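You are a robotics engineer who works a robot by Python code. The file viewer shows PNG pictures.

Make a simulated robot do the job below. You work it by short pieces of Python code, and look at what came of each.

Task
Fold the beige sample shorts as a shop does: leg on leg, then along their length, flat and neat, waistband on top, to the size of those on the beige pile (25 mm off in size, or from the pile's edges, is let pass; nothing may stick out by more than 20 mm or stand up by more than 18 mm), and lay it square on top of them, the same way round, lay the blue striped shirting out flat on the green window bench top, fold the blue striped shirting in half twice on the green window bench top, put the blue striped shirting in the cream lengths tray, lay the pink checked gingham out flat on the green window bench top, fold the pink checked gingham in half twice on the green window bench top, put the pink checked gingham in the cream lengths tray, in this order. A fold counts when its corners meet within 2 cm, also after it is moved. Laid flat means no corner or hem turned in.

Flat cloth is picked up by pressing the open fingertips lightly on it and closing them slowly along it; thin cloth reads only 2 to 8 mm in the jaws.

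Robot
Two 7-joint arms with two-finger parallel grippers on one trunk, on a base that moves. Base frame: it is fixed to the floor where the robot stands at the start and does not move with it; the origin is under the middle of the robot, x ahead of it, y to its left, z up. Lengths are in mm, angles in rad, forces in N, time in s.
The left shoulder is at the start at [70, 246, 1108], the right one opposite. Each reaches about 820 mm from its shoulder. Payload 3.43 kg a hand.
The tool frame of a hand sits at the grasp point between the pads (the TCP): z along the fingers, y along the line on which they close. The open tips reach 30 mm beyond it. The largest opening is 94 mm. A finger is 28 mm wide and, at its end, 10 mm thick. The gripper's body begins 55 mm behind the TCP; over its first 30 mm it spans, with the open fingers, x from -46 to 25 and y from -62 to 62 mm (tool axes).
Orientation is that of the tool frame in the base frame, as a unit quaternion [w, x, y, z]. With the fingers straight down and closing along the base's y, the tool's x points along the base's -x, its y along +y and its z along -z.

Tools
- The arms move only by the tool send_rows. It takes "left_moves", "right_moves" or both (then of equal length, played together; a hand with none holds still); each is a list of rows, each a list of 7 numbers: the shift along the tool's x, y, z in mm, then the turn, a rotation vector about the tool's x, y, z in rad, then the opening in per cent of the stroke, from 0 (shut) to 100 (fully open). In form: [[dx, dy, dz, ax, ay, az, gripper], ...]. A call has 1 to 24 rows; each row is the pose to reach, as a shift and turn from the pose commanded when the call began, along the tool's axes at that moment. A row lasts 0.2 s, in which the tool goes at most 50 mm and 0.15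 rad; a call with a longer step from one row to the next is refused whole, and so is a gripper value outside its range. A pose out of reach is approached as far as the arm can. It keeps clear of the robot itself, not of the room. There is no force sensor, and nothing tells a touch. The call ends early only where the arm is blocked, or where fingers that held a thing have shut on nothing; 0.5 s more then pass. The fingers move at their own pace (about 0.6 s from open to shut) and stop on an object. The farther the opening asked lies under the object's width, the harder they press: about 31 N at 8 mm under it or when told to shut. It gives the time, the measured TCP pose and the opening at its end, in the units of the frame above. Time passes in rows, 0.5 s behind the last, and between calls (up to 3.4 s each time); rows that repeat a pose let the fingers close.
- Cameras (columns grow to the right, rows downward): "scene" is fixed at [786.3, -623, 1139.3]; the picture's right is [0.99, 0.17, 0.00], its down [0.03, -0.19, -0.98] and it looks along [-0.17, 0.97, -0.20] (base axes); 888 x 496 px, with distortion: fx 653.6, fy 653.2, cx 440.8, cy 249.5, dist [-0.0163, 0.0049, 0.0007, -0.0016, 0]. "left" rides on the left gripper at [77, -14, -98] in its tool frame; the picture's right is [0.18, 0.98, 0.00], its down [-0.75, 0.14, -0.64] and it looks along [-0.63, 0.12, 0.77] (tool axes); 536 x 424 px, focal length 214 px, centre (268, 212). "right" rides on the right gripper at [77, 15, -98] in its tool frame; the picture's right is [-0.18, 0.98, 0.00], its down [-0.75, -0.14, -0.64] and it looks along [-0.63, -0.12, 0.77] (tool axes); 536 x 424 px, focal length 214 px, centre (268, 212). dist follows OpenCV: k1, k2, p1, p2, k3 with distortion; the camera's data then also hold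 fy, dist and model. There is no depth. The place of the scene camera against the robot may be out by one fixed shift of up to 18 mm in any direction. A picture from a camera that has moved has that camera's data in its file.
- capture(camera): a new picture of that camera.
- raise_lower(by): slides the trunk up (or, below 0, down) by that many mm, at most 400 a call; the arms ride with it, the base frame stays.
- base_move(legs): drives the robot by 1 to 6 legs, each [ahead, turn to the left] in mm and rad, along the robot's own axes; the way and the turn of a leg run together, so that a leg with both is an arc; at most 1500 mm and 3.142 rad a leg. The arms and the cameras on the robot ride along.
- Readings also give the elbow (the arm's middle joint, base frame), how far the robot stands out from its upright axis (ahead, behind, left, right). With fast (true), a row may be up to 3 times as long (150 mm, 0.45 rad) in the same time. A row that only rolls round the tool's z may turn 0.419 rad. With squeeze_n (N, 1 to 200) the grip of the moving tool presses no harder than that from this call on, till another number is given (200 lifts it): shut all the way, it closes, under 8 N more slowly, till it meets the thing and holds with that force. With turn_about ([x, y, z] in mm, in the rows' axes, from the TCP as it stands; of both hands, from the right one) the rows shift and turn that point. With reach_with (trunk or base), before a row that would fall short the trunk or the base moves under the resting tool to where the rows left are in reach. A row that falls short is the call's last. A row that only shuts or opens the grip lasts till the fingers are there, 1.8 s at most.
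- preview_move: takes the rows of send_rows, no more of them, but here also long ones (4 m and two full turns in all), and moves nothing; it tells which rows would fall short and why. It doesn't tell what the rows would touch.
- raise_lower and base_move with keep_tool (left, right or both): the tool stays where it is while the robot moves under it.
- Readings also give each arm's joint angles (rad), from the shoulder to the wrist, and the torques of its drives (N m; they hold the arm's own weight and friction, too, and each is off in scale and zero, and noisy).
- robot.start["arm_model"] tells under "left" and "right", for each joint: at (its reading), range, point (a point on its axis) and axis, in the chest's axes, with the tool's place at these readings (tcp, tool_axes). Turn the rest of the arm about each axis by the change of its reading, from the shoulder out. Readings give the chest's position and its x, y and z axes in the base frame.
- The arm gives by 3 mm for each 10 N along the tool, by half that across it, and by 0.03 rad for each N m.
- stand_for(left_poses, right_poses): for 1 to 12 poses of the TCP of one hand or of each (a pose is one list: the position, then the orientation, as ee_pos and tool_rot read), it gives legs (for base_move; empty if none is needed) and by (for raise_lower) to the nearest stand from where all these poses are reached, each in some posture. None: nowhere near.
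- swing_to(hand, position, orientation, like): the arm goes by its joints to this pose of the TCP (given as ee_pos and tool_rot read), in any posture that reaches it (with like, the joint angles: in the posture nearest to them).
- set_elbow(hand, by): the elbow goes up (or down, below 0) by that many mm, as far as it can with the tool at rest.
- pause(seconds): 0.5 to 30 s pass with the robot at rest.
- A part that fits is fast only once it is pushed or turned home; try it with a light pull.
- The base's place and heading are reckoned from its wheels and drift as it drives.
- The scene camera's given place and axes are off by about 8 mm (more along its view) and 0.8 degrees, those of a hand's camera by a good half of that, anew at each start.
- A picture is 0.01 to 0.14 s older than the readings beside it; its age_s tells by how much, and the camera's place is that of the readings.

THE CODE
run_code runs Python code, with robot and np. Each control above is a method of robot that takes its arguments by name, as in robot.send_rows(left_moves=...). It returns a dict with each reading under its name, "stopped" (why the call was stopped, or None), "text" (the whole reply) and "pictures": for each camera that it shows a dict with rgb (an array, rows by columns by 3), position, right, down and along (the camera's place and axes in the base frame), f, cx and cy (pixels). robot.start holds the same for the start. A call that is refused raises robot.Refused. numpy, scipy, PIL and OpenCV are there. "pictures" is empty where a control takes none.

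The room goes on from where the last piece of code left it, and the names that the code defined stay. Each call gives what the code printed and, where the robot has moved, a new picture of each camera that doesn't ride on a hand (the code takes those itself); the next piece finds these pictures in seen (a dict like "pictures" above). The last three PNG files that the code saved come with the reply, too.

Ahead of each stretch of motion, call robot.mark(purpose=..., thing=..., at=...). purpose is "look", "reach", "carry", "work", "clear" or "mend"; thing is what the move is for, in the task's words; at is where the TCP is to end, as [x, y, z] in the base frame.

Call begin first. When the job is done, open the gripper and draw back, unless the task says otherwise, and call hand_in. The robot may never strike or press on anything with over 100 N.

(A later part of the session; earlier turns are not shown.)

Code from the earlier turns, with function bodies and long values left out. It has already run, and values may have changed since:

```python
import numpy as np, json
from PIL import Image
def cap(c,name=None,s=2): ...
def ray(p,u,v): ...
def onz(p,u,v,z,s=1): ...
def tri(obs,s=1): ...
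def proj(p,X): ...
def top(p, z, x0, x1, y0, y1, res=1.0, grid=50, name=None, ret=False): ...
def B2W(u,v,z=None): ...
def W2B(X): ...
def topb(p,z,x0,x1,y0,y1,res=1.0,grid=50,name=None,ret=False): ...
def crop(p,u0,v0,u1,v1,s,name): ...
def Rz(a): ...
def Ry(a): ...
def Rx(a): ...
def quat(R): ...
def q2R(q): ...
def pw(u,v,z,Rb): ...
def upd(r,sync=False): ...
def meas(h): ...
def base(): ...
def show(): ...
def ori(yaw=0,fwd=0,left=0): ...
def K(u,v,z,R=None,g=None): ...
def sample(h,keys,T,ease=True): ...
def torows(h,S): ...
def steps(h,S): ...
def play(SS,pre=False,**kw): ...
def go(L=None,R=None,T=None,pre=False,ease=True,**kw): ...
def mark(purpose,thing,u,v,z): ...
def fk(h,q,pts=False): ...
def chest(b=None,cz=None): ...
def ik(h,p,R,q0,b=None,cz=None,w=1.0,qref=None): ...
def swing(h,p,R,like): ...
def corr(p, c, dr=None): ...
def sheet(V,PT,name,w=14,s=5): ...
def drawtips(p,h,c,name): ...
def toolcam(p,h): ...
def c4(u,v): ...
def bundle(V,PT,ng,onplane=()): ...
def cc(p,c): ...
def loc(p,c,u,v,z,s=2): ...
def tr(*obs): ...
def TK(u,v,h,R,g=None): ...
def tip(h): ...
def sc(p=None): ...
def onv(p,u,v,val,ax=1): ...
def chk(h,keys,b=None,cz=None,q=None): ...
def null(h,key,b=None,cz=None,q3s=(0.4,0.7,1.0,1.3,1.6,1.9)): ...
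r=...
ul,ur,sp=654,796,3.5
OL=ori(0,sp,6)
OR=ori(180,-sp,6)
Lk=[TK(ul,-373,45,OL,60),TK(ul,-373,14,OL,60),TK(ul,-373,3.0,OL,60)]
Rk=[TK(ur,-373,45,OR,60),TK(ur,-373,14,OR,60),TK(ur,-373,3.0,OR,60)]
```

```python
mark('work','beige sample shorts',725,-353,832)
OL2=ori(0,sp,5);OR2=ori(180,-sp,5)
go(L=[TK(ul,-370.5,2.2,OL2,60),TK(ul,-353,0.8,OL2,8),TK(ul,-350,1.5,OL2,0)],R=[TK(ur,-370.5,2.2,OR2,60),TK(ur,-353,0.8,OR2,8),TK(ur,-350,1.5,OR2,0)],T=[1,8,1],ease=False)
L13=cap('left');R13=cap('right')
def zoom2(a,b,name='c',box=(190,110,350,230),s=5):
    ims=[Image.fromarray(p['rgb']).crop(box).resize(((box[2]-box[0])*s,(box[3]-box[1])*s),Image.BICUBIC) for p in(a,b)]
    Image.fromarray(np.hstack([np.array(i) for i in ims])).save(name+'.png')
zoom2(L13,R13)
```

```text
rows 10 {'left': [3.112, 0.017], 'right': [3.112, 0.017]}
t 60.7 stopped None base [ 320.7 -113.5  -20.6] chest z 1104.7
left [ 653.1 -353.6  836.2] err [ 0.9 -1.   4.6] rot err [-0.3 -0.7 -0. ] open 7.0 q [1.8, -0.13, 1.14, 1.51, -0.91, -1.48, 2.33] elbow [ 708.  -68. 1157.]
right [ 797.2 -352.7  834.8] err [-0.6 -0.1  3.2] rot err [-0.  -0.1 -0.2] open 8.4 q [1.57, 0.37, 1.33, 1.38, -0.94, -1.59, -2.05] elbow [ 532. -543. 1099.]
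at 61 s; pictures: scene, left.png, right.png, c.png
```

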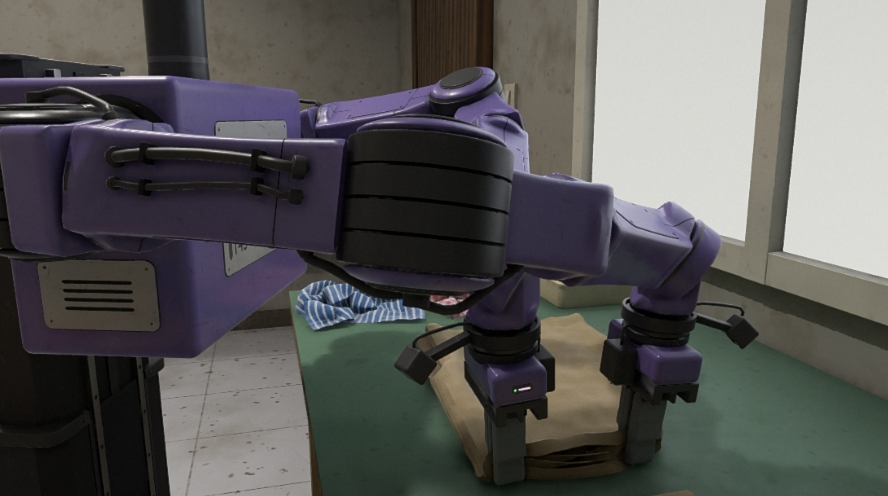

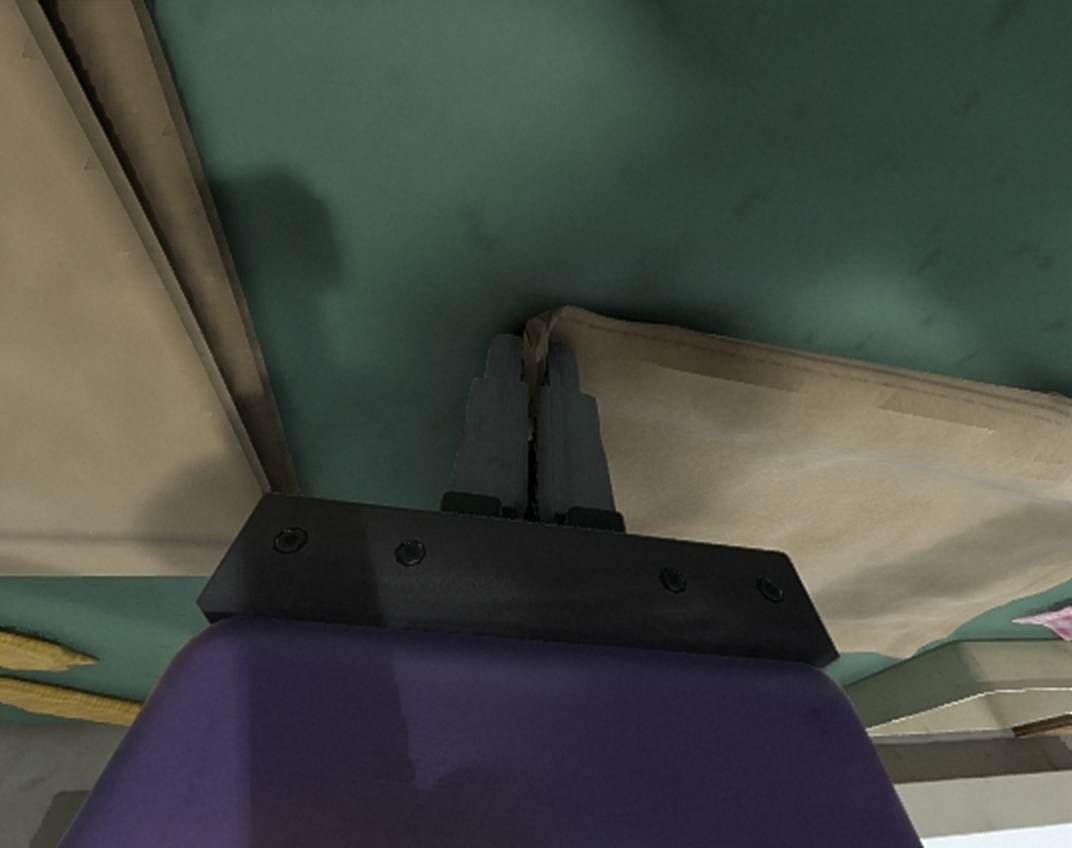

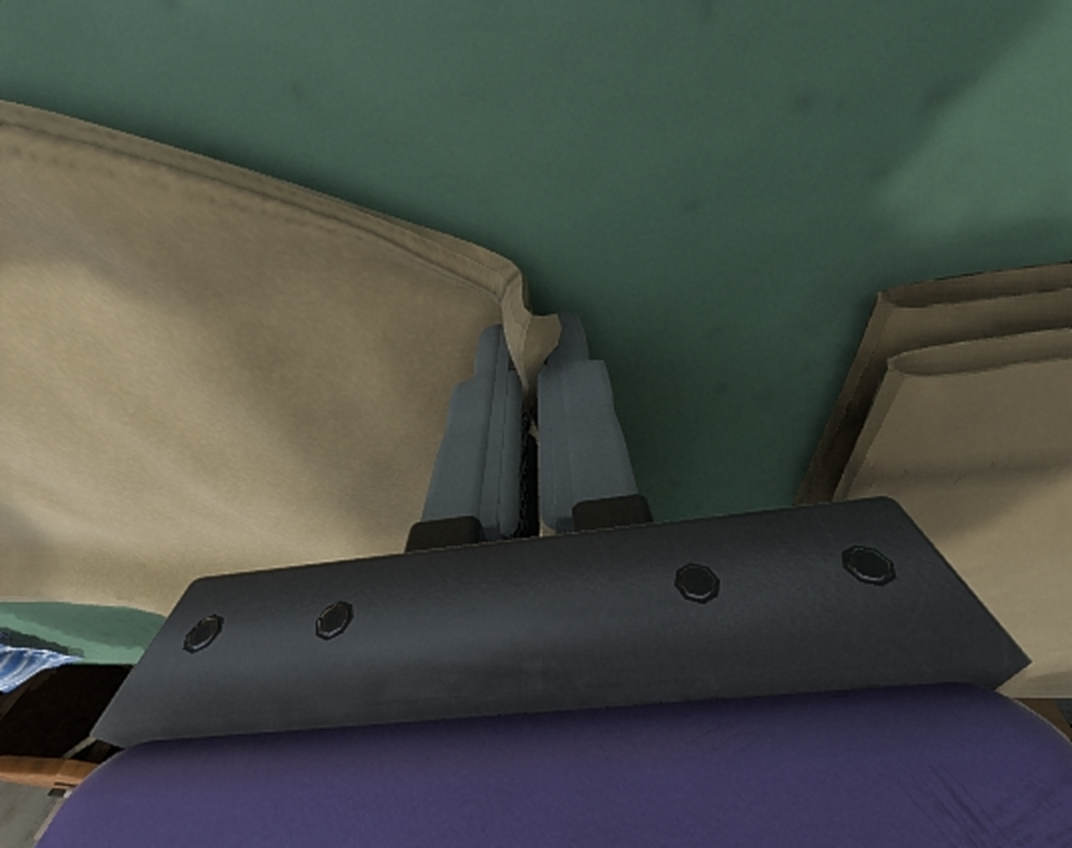

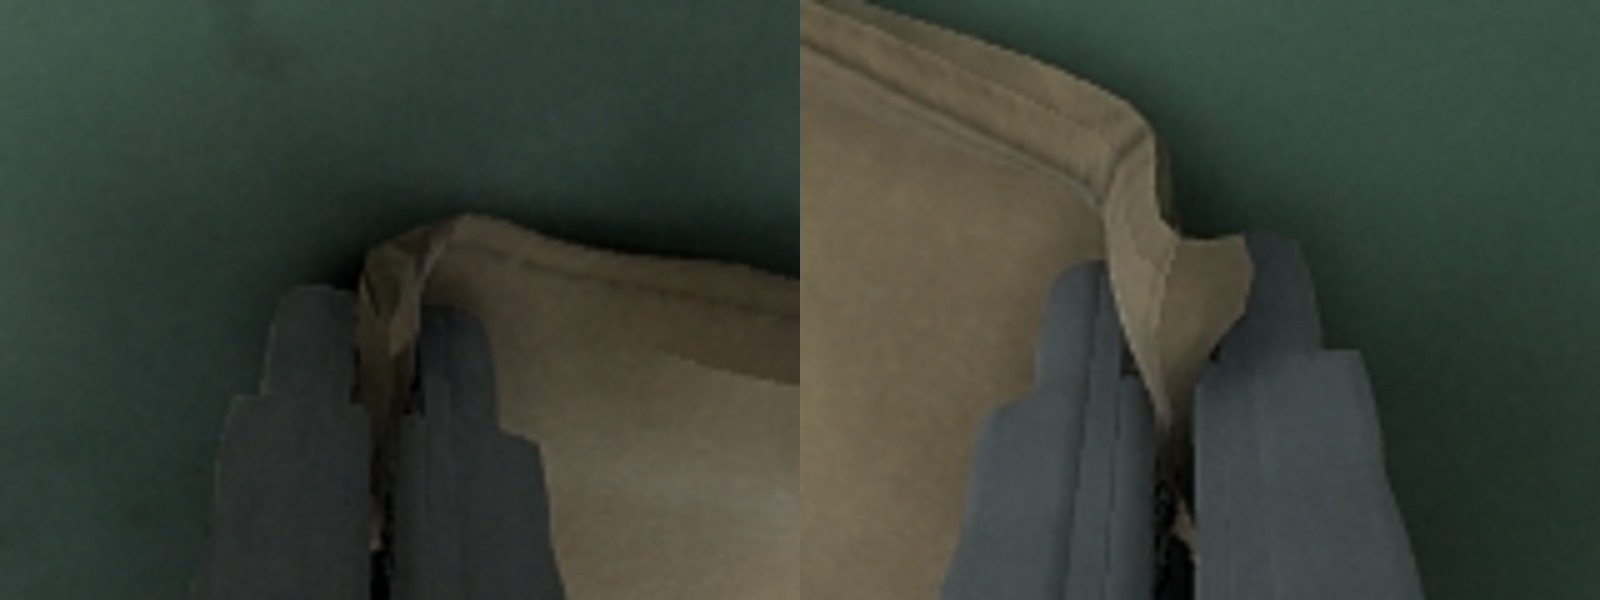

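```python
mark('work','beige sample shorts',735,-120,1030)
Lk=[TK(654,-340,45,ori(0,4,4)),TK(657,-270,135,ori(0,5,0)),TK(662,-130,195,ori(0,5,-3))]
Rk=[TK(796,-340,45,ori(180,-4,4)),TK(799,-270,135,ori(180,-5,0)),TK(804,-132,195,ori(180,-4,-3))]
r=go(L=Lk,R=Rk,T=[3,4,5],pre=True)
if 'short' not in r['text']:
    go(L=Lk,R=Rk,T=[3,4,5])
    L14=cap('left');R14=cap('right')
```

```text
rows 12 {'left': [36.317, 0.021], 'right': [35.903, 0.021]}
every row is in reach
rows 12 {'left': [36.317, 0.021], 'right': [35.903, 0.021]}
t 63.8 stopped None base [ 320.7 -113.5  -20.6] chest z 1108.4
left [ 659.6 -128.2 1024.5] err [ 0.2  0.2 -0.6] rot err [ 0.1 -0.1 -0.2] open 7.0 q [2.28, 0.83, 1.31, 2.38, -0.63, -1.69, 2.33] elbow [ 695.  212. 1244.]
right [ 806.1 -130.6 1025.1] err [ 0.1 -0.1 -0.1] rot err [0.1 0.1 0. ] open 8.1 q [1.93, -0.32, 1.41, 0.88, -0.42, -2.05, -1.63] elbow [ 573. -347. 1198.]
at 64 s; pictures: scene, left.png, right.png
```

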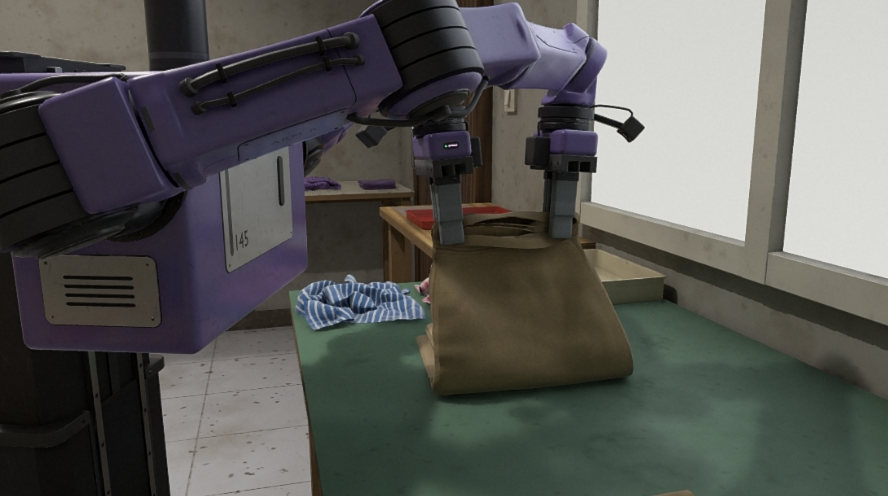

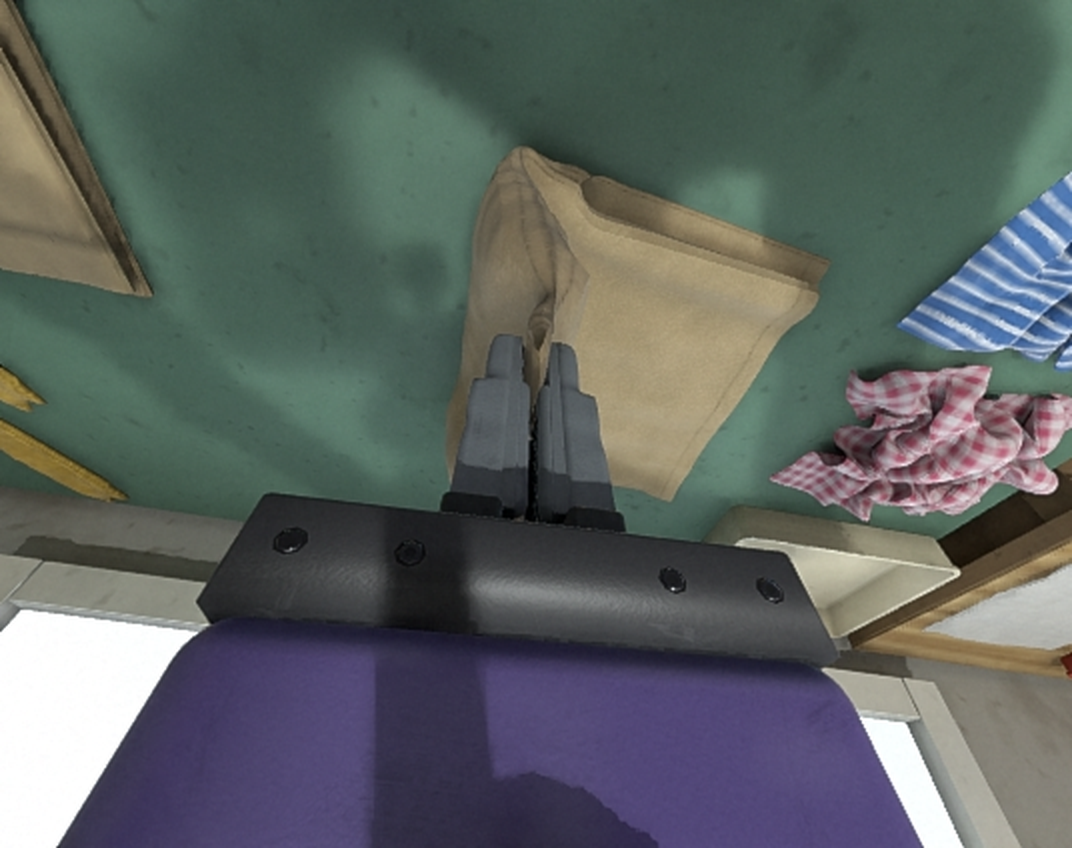

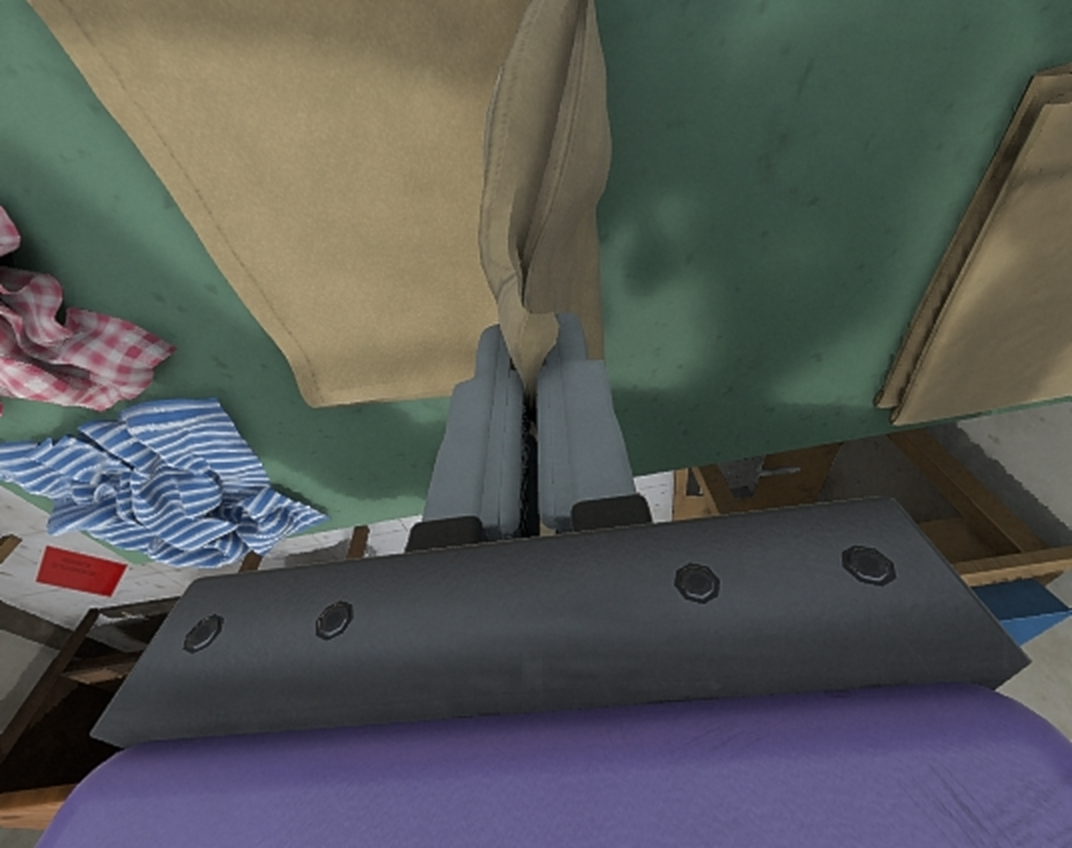

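```python
mark('work','beige sample shorts',745,100,850)
r=robot.base_move(legs=[[0,float(np.radians(42))]],keep_tool='both');upd(r,True);show()
L15=cap('left');R15=cap('right')
print('hem outer',loc(L14,'left',671,501,815),'low inner',loc(L14,'left',830,262,802),'| now',)
topb(cc(L15,'left'),812,560,1000,-500,250,0.8,50,'a')
```

```text
t 70.9 stopped None base [ 317.6 -115.7   22.5] chest z 1108.8
left [ 660.1 -123.6 1025.4] err [0. 0. 0.] rot err [0. 0. 0.] open 7.0 q [2.04, -0.01, 1.54, 1.74, -0.68, -1.66, 1.87] elbow [ 540.  204. 1239.]
right [ 806.3 -123.6 1025. ] err [0. 0. 0.] rot err [0. 0. 0.] open 8.1 q [2.2, 0.84, 1.14, 1.9, -0.49, -1.91, -1.2] elbow [ 716. -433. 1224.]
hem outer [946.4  71.8 815. ] low inner [662.4  74.8 802. ] | now
at 71 s; pictures: scene, left.png, right.png, a.png
```

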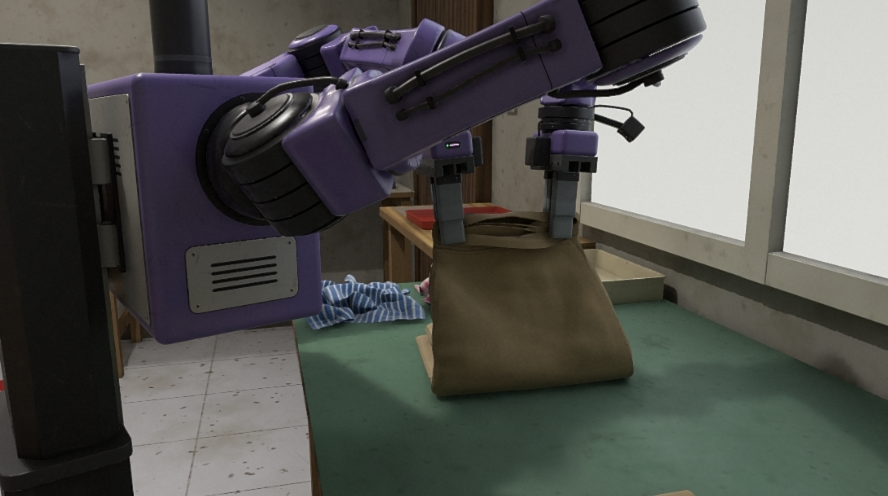

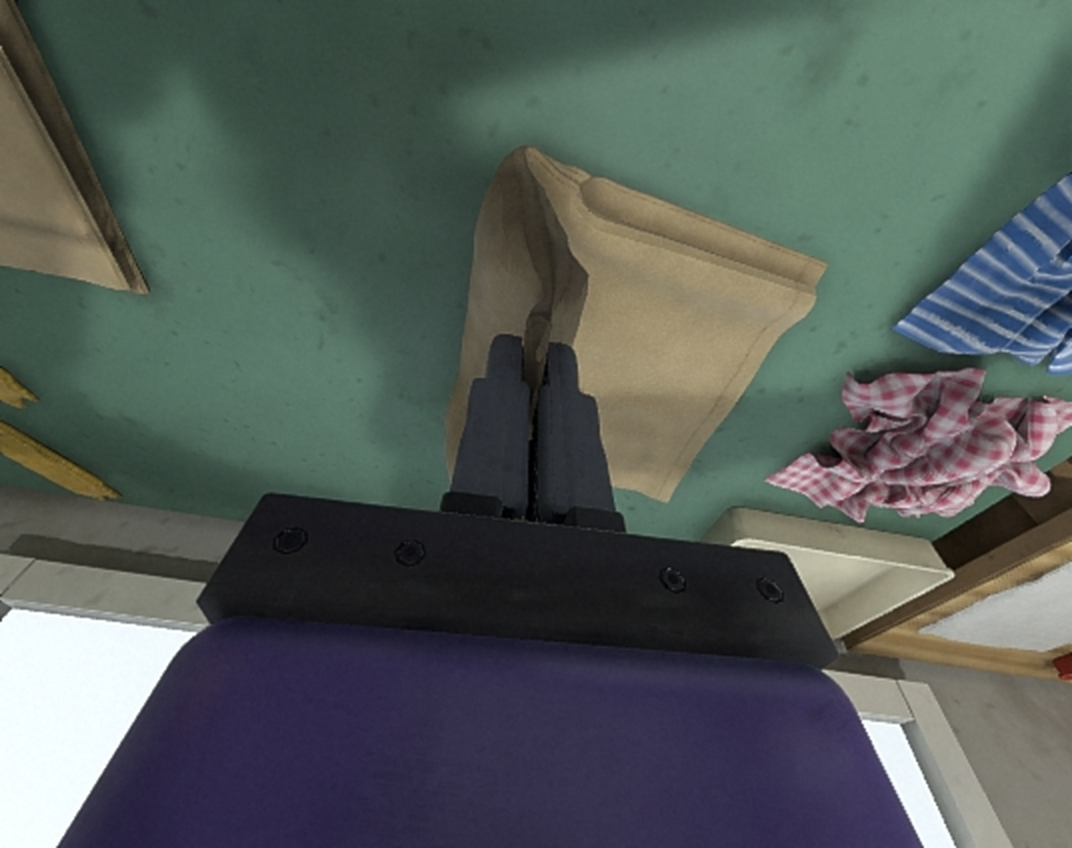

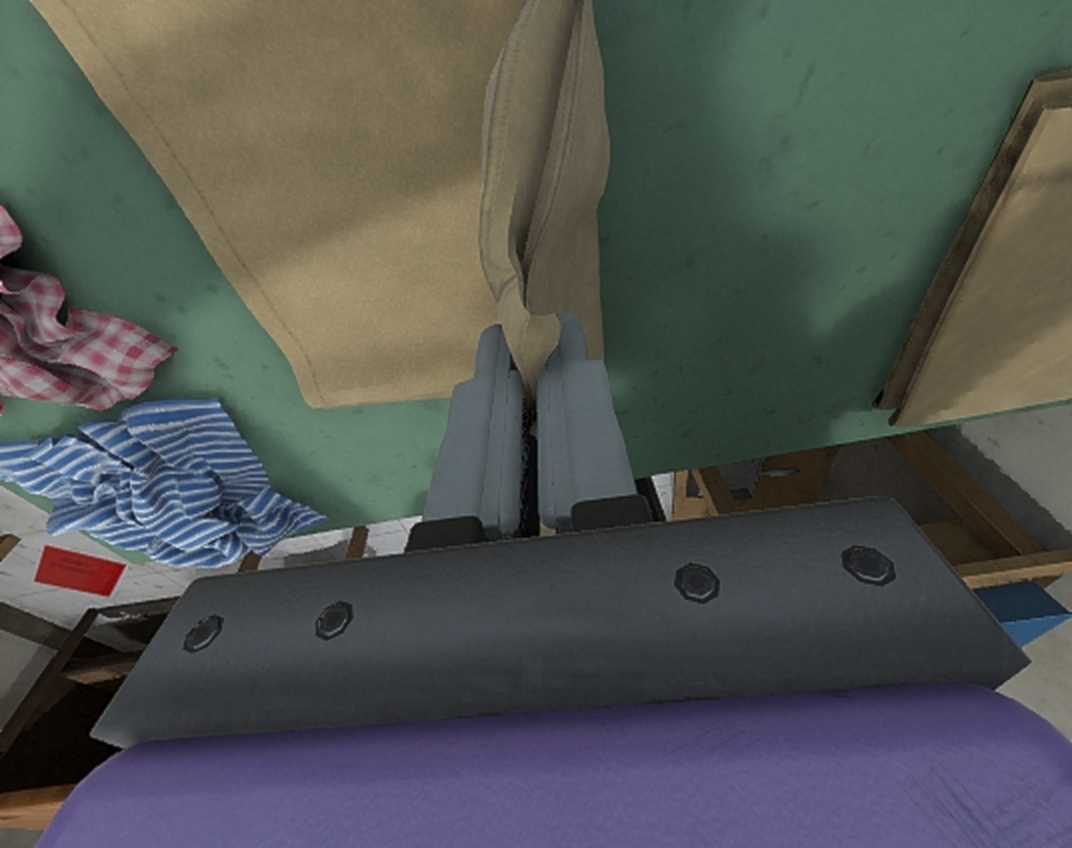

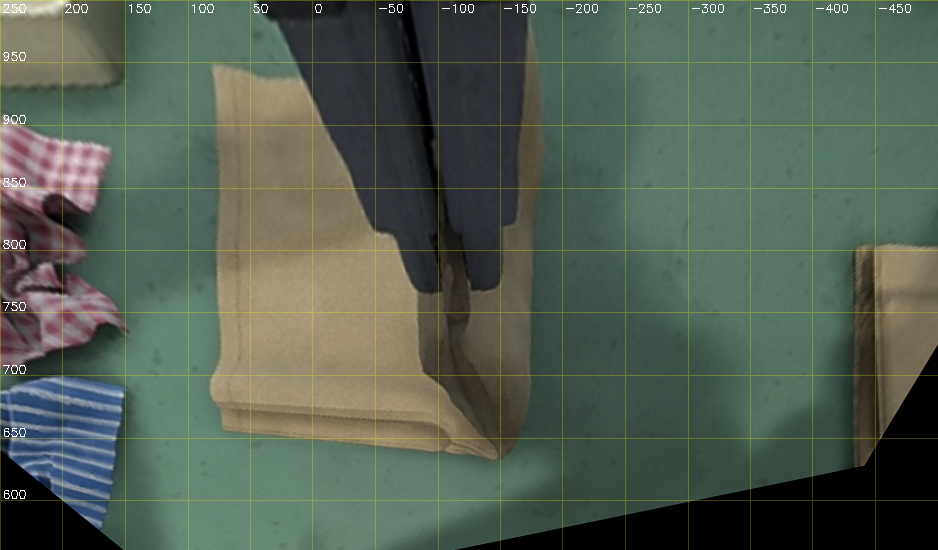

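```python
Lk=[TK(666,-20,155,ori(-1,5,-8)),TK(671,80,50,ori(-3,5,-16))]
Rk=[TK(808,-24,155,ori(179,-4,-8)),TK(813,73,50,ori(177,-3,-16))]
r=go(L=Lk,R=Rk,T=[5,6],pre=True)
if 'short' not in r['text']:
    go(L=Lk,R=Rk,T=[5,6])
    L16=cap('left');R16=cap('right')
```

```text
rows 11 {'left': [29.779, 0.028], 'right': [29.394, 0.029]}
every row is in reach
rows 11 {'left': [29.779, 0.028], 'right': [29.394, 0.029]}
t 73.7 stopped None base [ 317.6 -115.7   22.4] chest z 1108.4
left [668.2  87.9 878.7] err [-0.2 -0.3 -0.3] rot err [-0.2  0.1  0.1] open 7.0 q [1.56, 0.77, 1.44, 2.09, -1.15, -1.39, 1.27] elbow [ 431.  391. 1102.]
right [813.9  81.1 879.8] err [-0.7 -0.1  0.7] rot err [ 0.2  0.  -0.1] open 8.1 q [1.77, -0.04, 1.07, 1.03, -0.53, -1.87, -1.14] elbow [ 725. -175. 1152.]
at 74 s; pictures: scene, left.png, right.png
```

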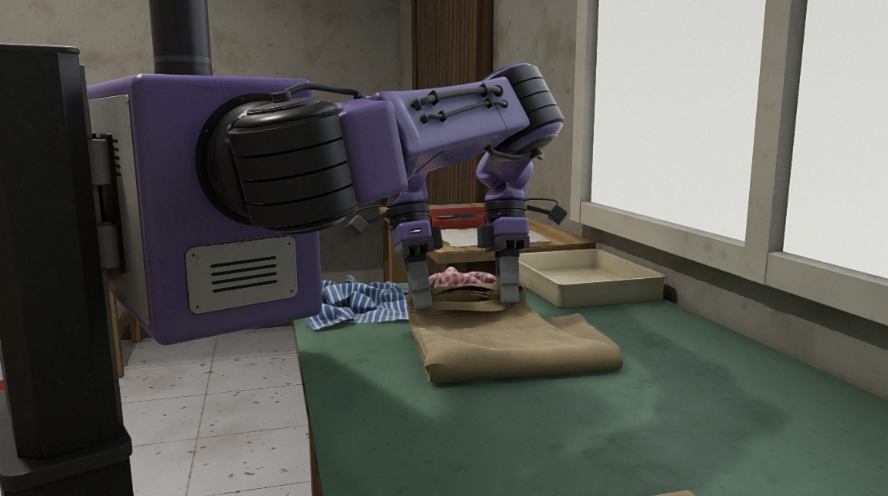

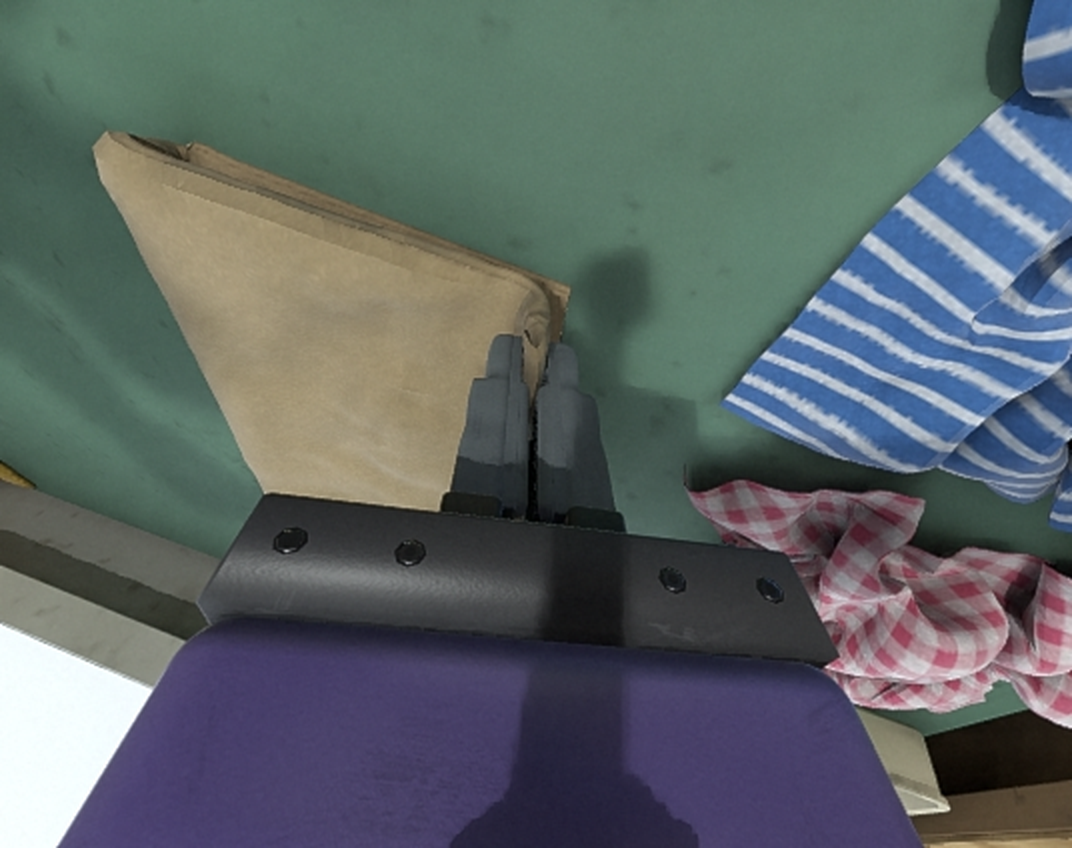

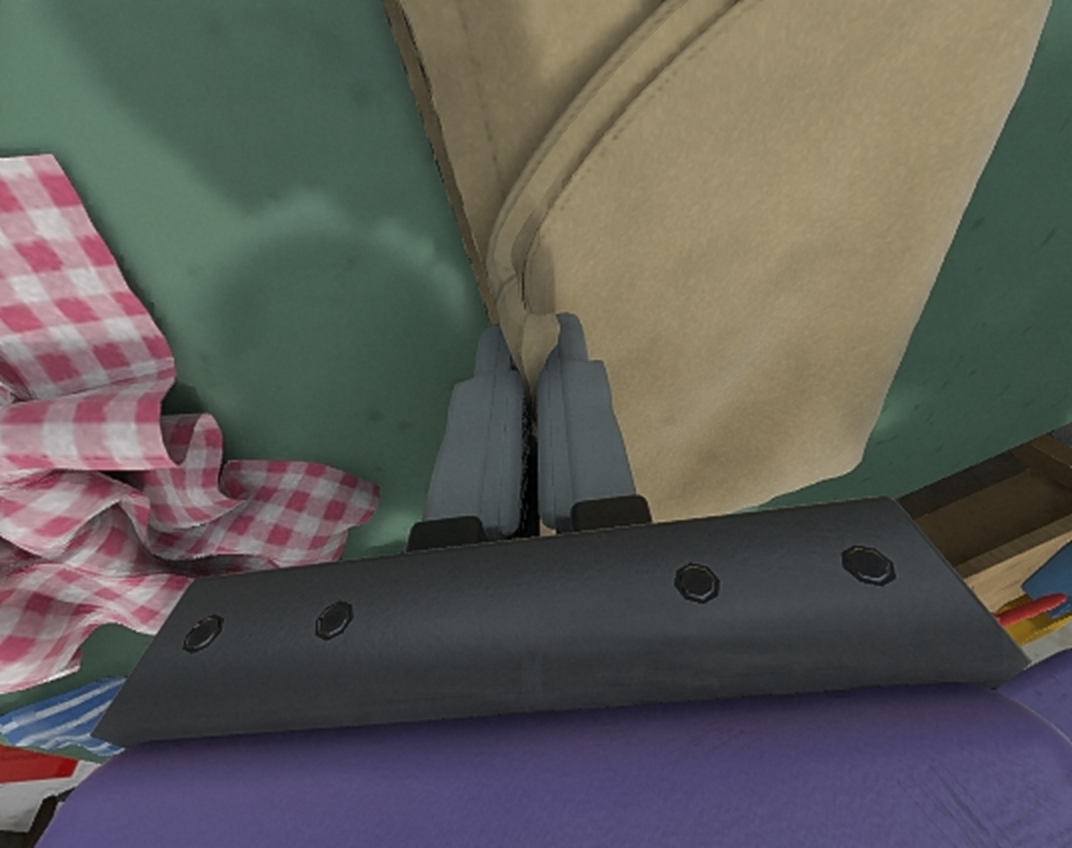

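```python
print(tip('left'),tip('right'))
print('fold edge L',loc(L16,'left',93,150,825),loc(L16,'left',255,480,822),'R',loc(R16,'right',862,458,825),loc(R16,'right',1050,5,822))
print('hem',loc(L16,'left',571,289,803),loc(R16,'right',385,0,803),'spine',loc(L16,'left',300,215,828),loc(L16,'left',510,278,828))
topb(sc(),801,560,1000,-250,250,0.6,50,'a')
```

```text
[670.8  79.6  49.7] [812.3  73.   50.7]
fold edge L [ 644.1 -123.1  825. ] [ 878.1 -136.3  822. ] R [ 628.  -123.6  825. ] [ 851.4 -128.3  822. ]
hem [659.1  81.  803. ] [900.2  79.6 803. ] spine [646.3 -24.6 828. ] [648.6  61.7 828. ]
at 74 s; pictures: a.png
```

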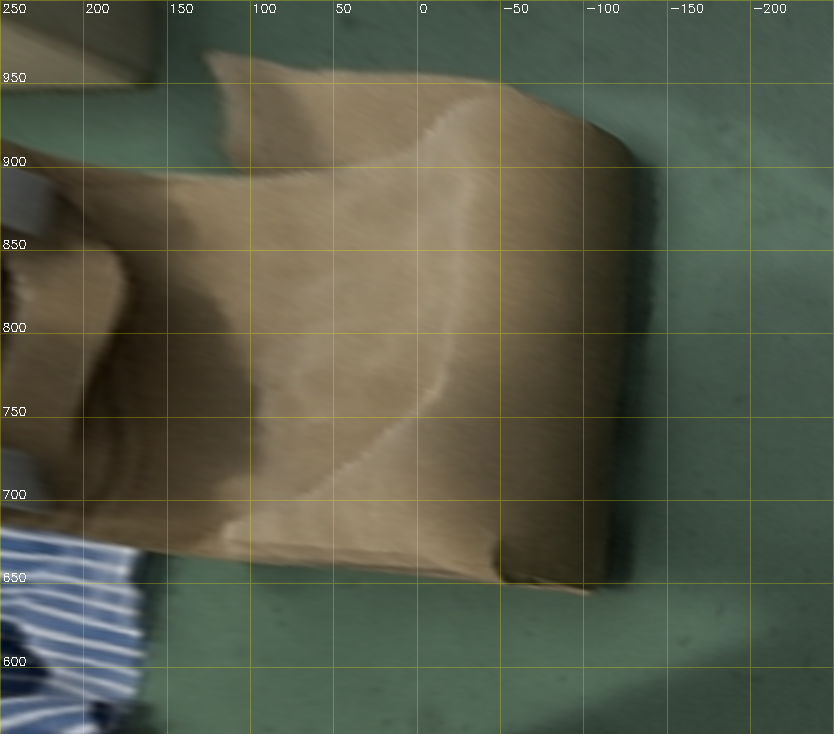

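```python
Lk=[TK(671,94,32,ori(-3,5,-20)),TK(671,100,18,ori(-3,5,-24))]
Rk=[TK(813,87,32,ori(177,-3,-20)),TK(813,92,18,ori(177,-3,-22))]
Lk2=[TK(671,103,23,ori(-3,5,-24),40),TK(668,108,85,ori(-3,5,-12),44),TK(640,40,170,ori(-10,3,0),60)]
Rk2=[TK(813,95,23,ori(177,-3,-22),40),TK(813,95,85,ori(177,-3,-10),44),TK(830,-20,170,ori(170,0,0),60)]
r=go(L=Lk+Lk2,R=Rk+Rk2,T=[2,2,3,3,5],pre=True)
if 'short' not in r['text']:
    go(L=Lk,R=Rk,T=[2,2])
    mark('clear','beige sample shorts',735,10,1000)
    go(L=Lk2,R=Rk2,T=[3,3,5])
    L17=cap('left');R17=cap('right')
```

```text
rows 15 {'left': [28.85, 0.088], 'right': [37.876, 0.089]}
every row is in reach
rows 4 {'left': [12.869, 0.04], 'right': [12.697, 0.035]}
t 75.1 stopped None base [ 317.6 -115.7   22.4] chest z 1108.4
left [668.2 112.8 845.2] err [-0.2  0.7 -0.4] rot err [-0.2 -0.2  0.2] open 7.0 q [1.44, 0.88, 1.45, 2.05, -1.15, -1.24, 1.02] elbow [ 399.  405. 1077.]
right [813.6 103.1 846.5] err [-0.9 -0.1  0.4] rot err [ 0.   0.  -0.1] open 8.1 q [1.63, -0.26, 1.01, 0.67, -0.47, -2.02, -1.16] elbow [ 691. -123. 1108.]
rows 11 {'left': [28.85, 0.088], 'right': [37.876, 0.089]}
t 78.0 stopped None base [ 317.6 -115.7   22.4] chest z 1108.7
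left [ 638.    40.3 1000.2] err [-0.4  0.3 -0.1] rot err [-0.1 -0.1  0. ] open 60.2 q [1.96, 0.51, 1.48, 2.11, -0.73, -1.77, 1.56] elbow [ 474.  338. 1208.]
right [ 829.3  -19.4 1000.2] err [-0.7  0.6 -0.1] rot err [ 0.1 -0.  -0.1] open 60.2 q [2.1, 0.52, 1.14, 1.64, -0.61, -1.68, -1.08] elbow [ 738. -341. 1232.]
at 78 s; pictures: scene, left.png, right.png
```

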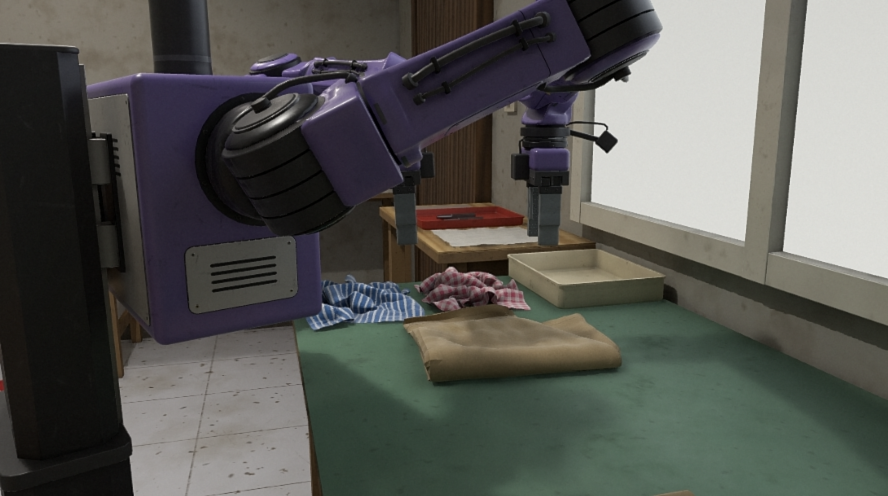

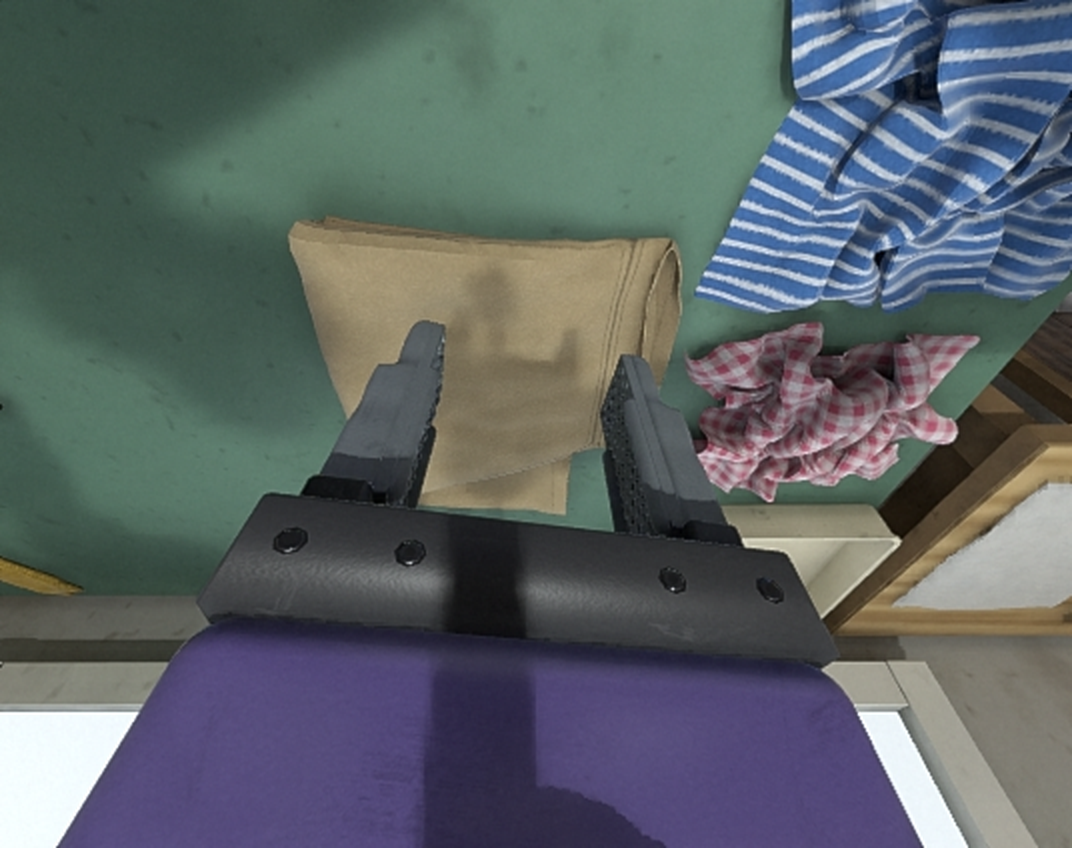

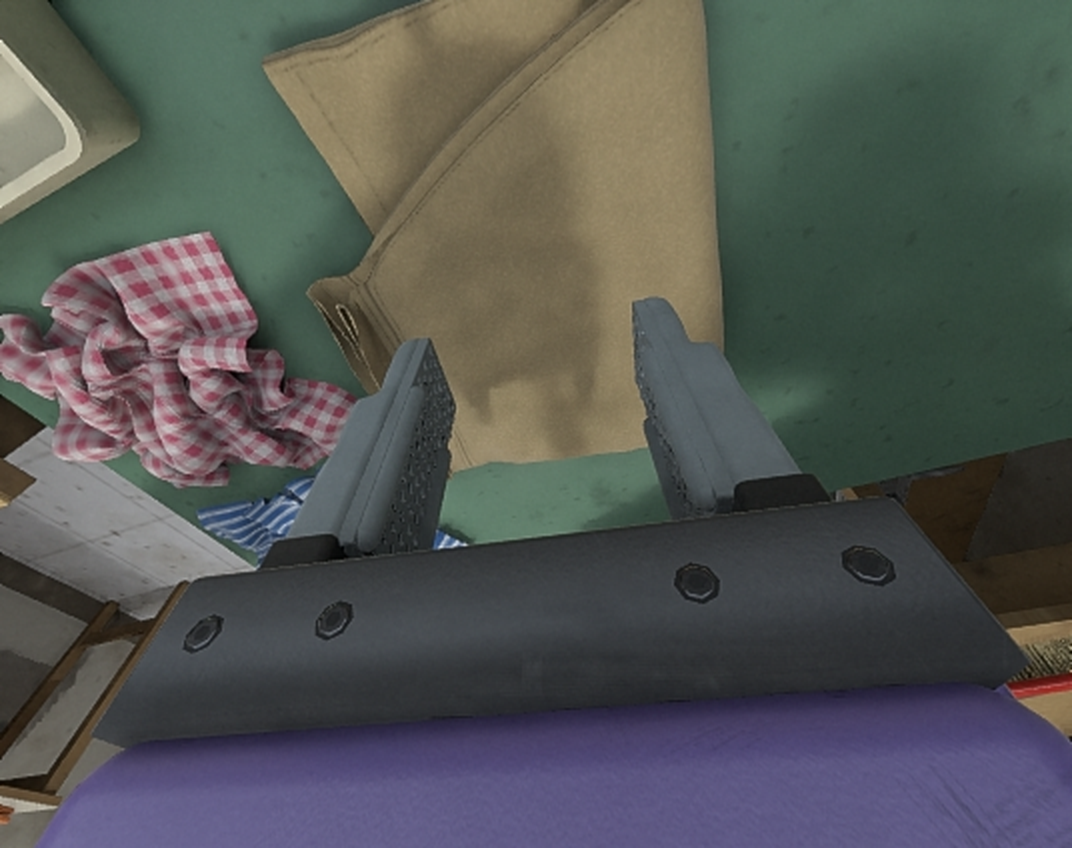

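```python
S17=seen['scene']
topb(cc(L17,'left'),820,580,1000,-200,220,0.5,50,'a')
topb(cc(R17,'right'),820,580,1000,-200,220,0.5,50,'b')
crop(S17,385,290,645,400,6,'c')
print('hem outer',tr((L17,'left',566,514),(R17,'right',263,64)))
Sc=sc(S17)
print('fold top',onv(Sc,520,349,-95),'fold bottom',onv(Sc,520,377,-115),'waist top',onv(Sc,490,305,120),onv(Sc,410,319,120))
```

```text
hem outer (array([940.9,  78.3, 818.9]), [0.5, 0.5])
fold top [774.7 -95.  829.5] fold bottom [ 767.8 -115.   797.5] waist top [802.4 120.  829.2] [664.4 120.  815.8]
at 78 s; pictures: a.png, b.png, c.png
```

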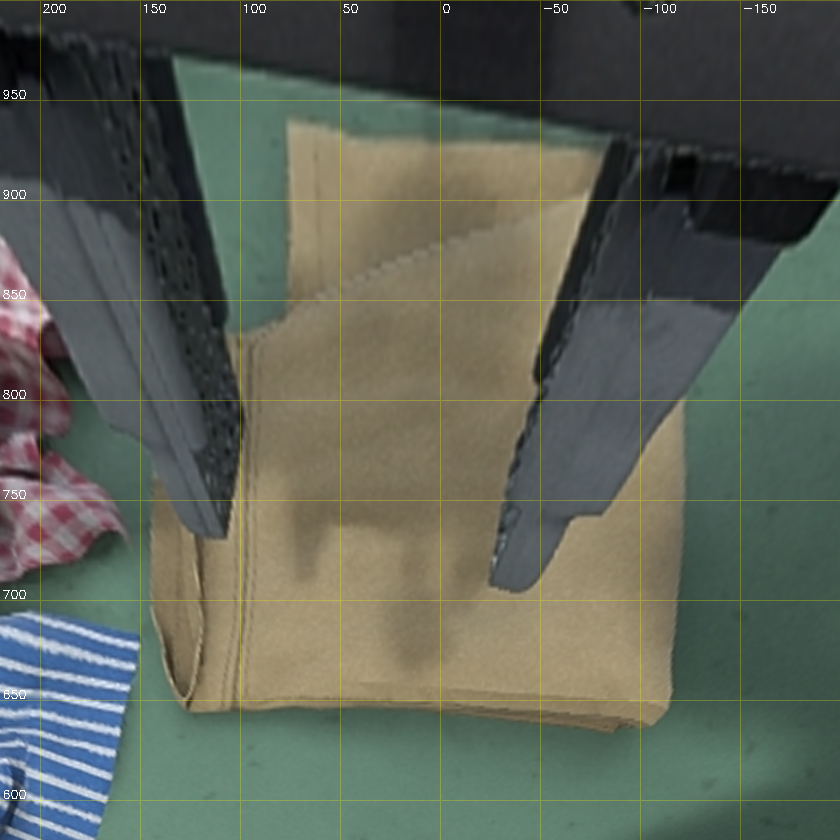

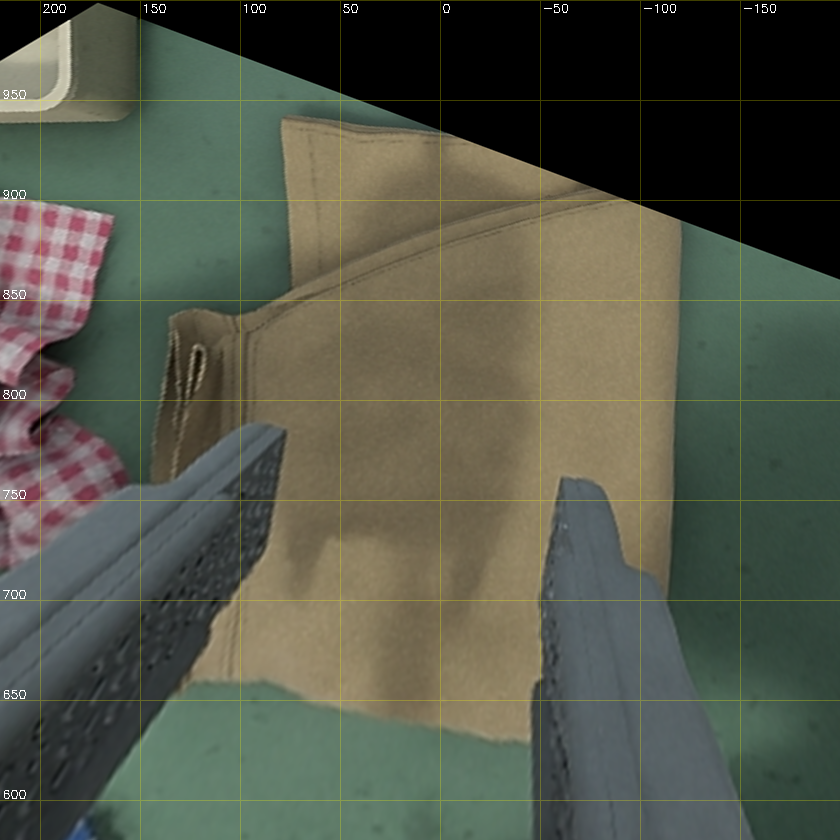

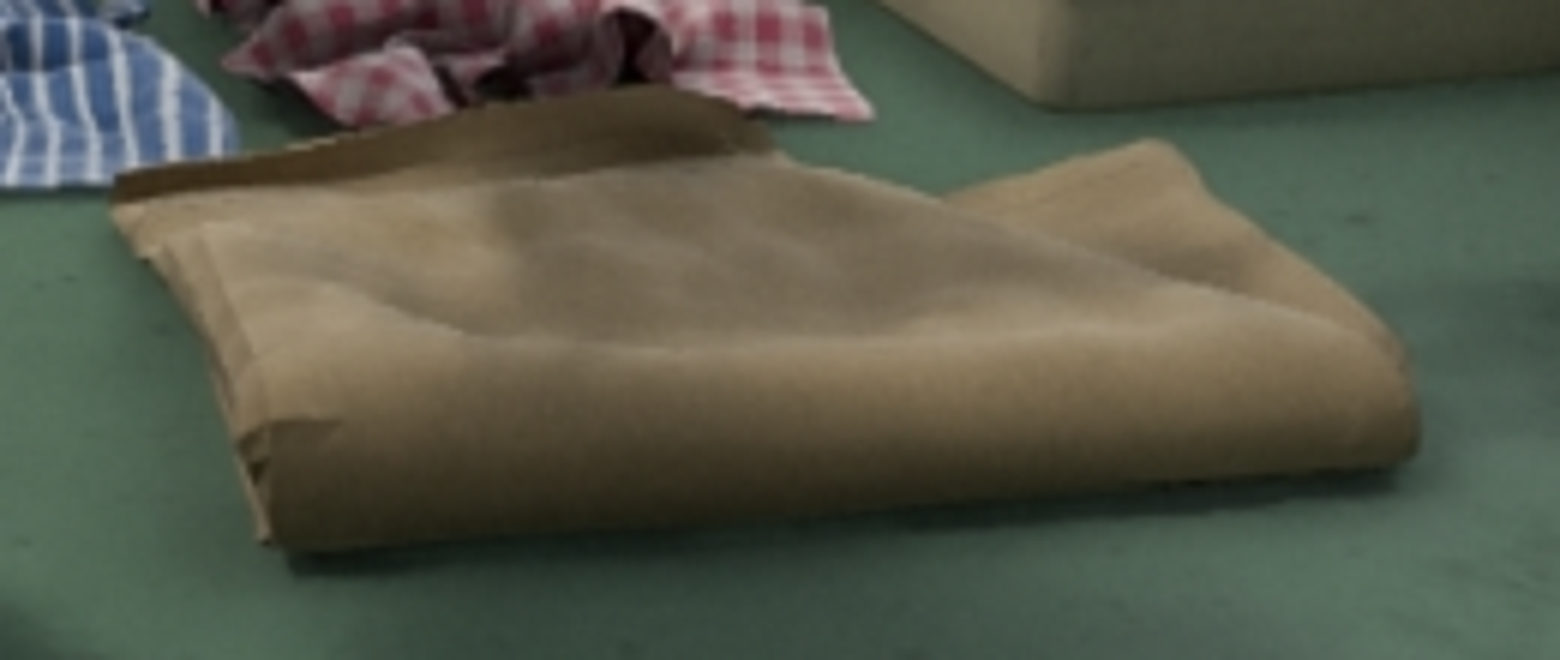

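```python
mark('reach','beige sample shorts',772,-93,840)
r=robot.base_move(legs=[[0,float(np.radians(-22))]]);upd(r,True);show()
go(L=[TK(675,-92,75,ori(-1,0,8),70)],R=[TK(868,-96,75,ori(179,0,8),70)],T=[6])
L18=cap('left');R18=cap('right')
```

```text
t 80.0 stopped None base [ 314.7 -116.4   -0.5] chest z 1108.7
left [673.6 -95.6 999.9] err [0. 0. 0.] rot err [0. 0. 0.] open 60.2 q [1.96, 0.51, 1.48, 2.11, -0.73, -1.76, 1.56] elbow [ 637.  243. 1208.]
right [ 827.7 -224.5 1000.1] err [0. 0. 0.] rot err [0. 0. 0.] open 60.2 q [2.1, 0.52, 1.14, 1.64, -0.61, -1.69, -1.08] elbow [ 620. -485. 1232.]
rows 6 {'left': [19.596, 0.118], 'right': [33.376, 0.117]}
t 81.7 stopped None base [ 314.7 -116.4   -0.5] chest z 1108.5
left [674.5 -96.2 904.8] err [-0.5 -0.  -0.2] rot err [0.  0.1 0.3] open 70.2 q [1.94, 0.33, 1.22, 2.03, -0.85, -1.63, 2.08] elbow [ 656.  195. 1201.]
right [867.9 -99.8 905.1] err [-0.1  0.4  0.1] rot err [0.2 0.  0. ] open 70.2 q [1.74, 0.2, 1.28, 1.27, -0.82, -1.5, -1.68] elbow [ 672. -394. 1149.]
at 82 s; pictures: scene, left.png, right.png
```

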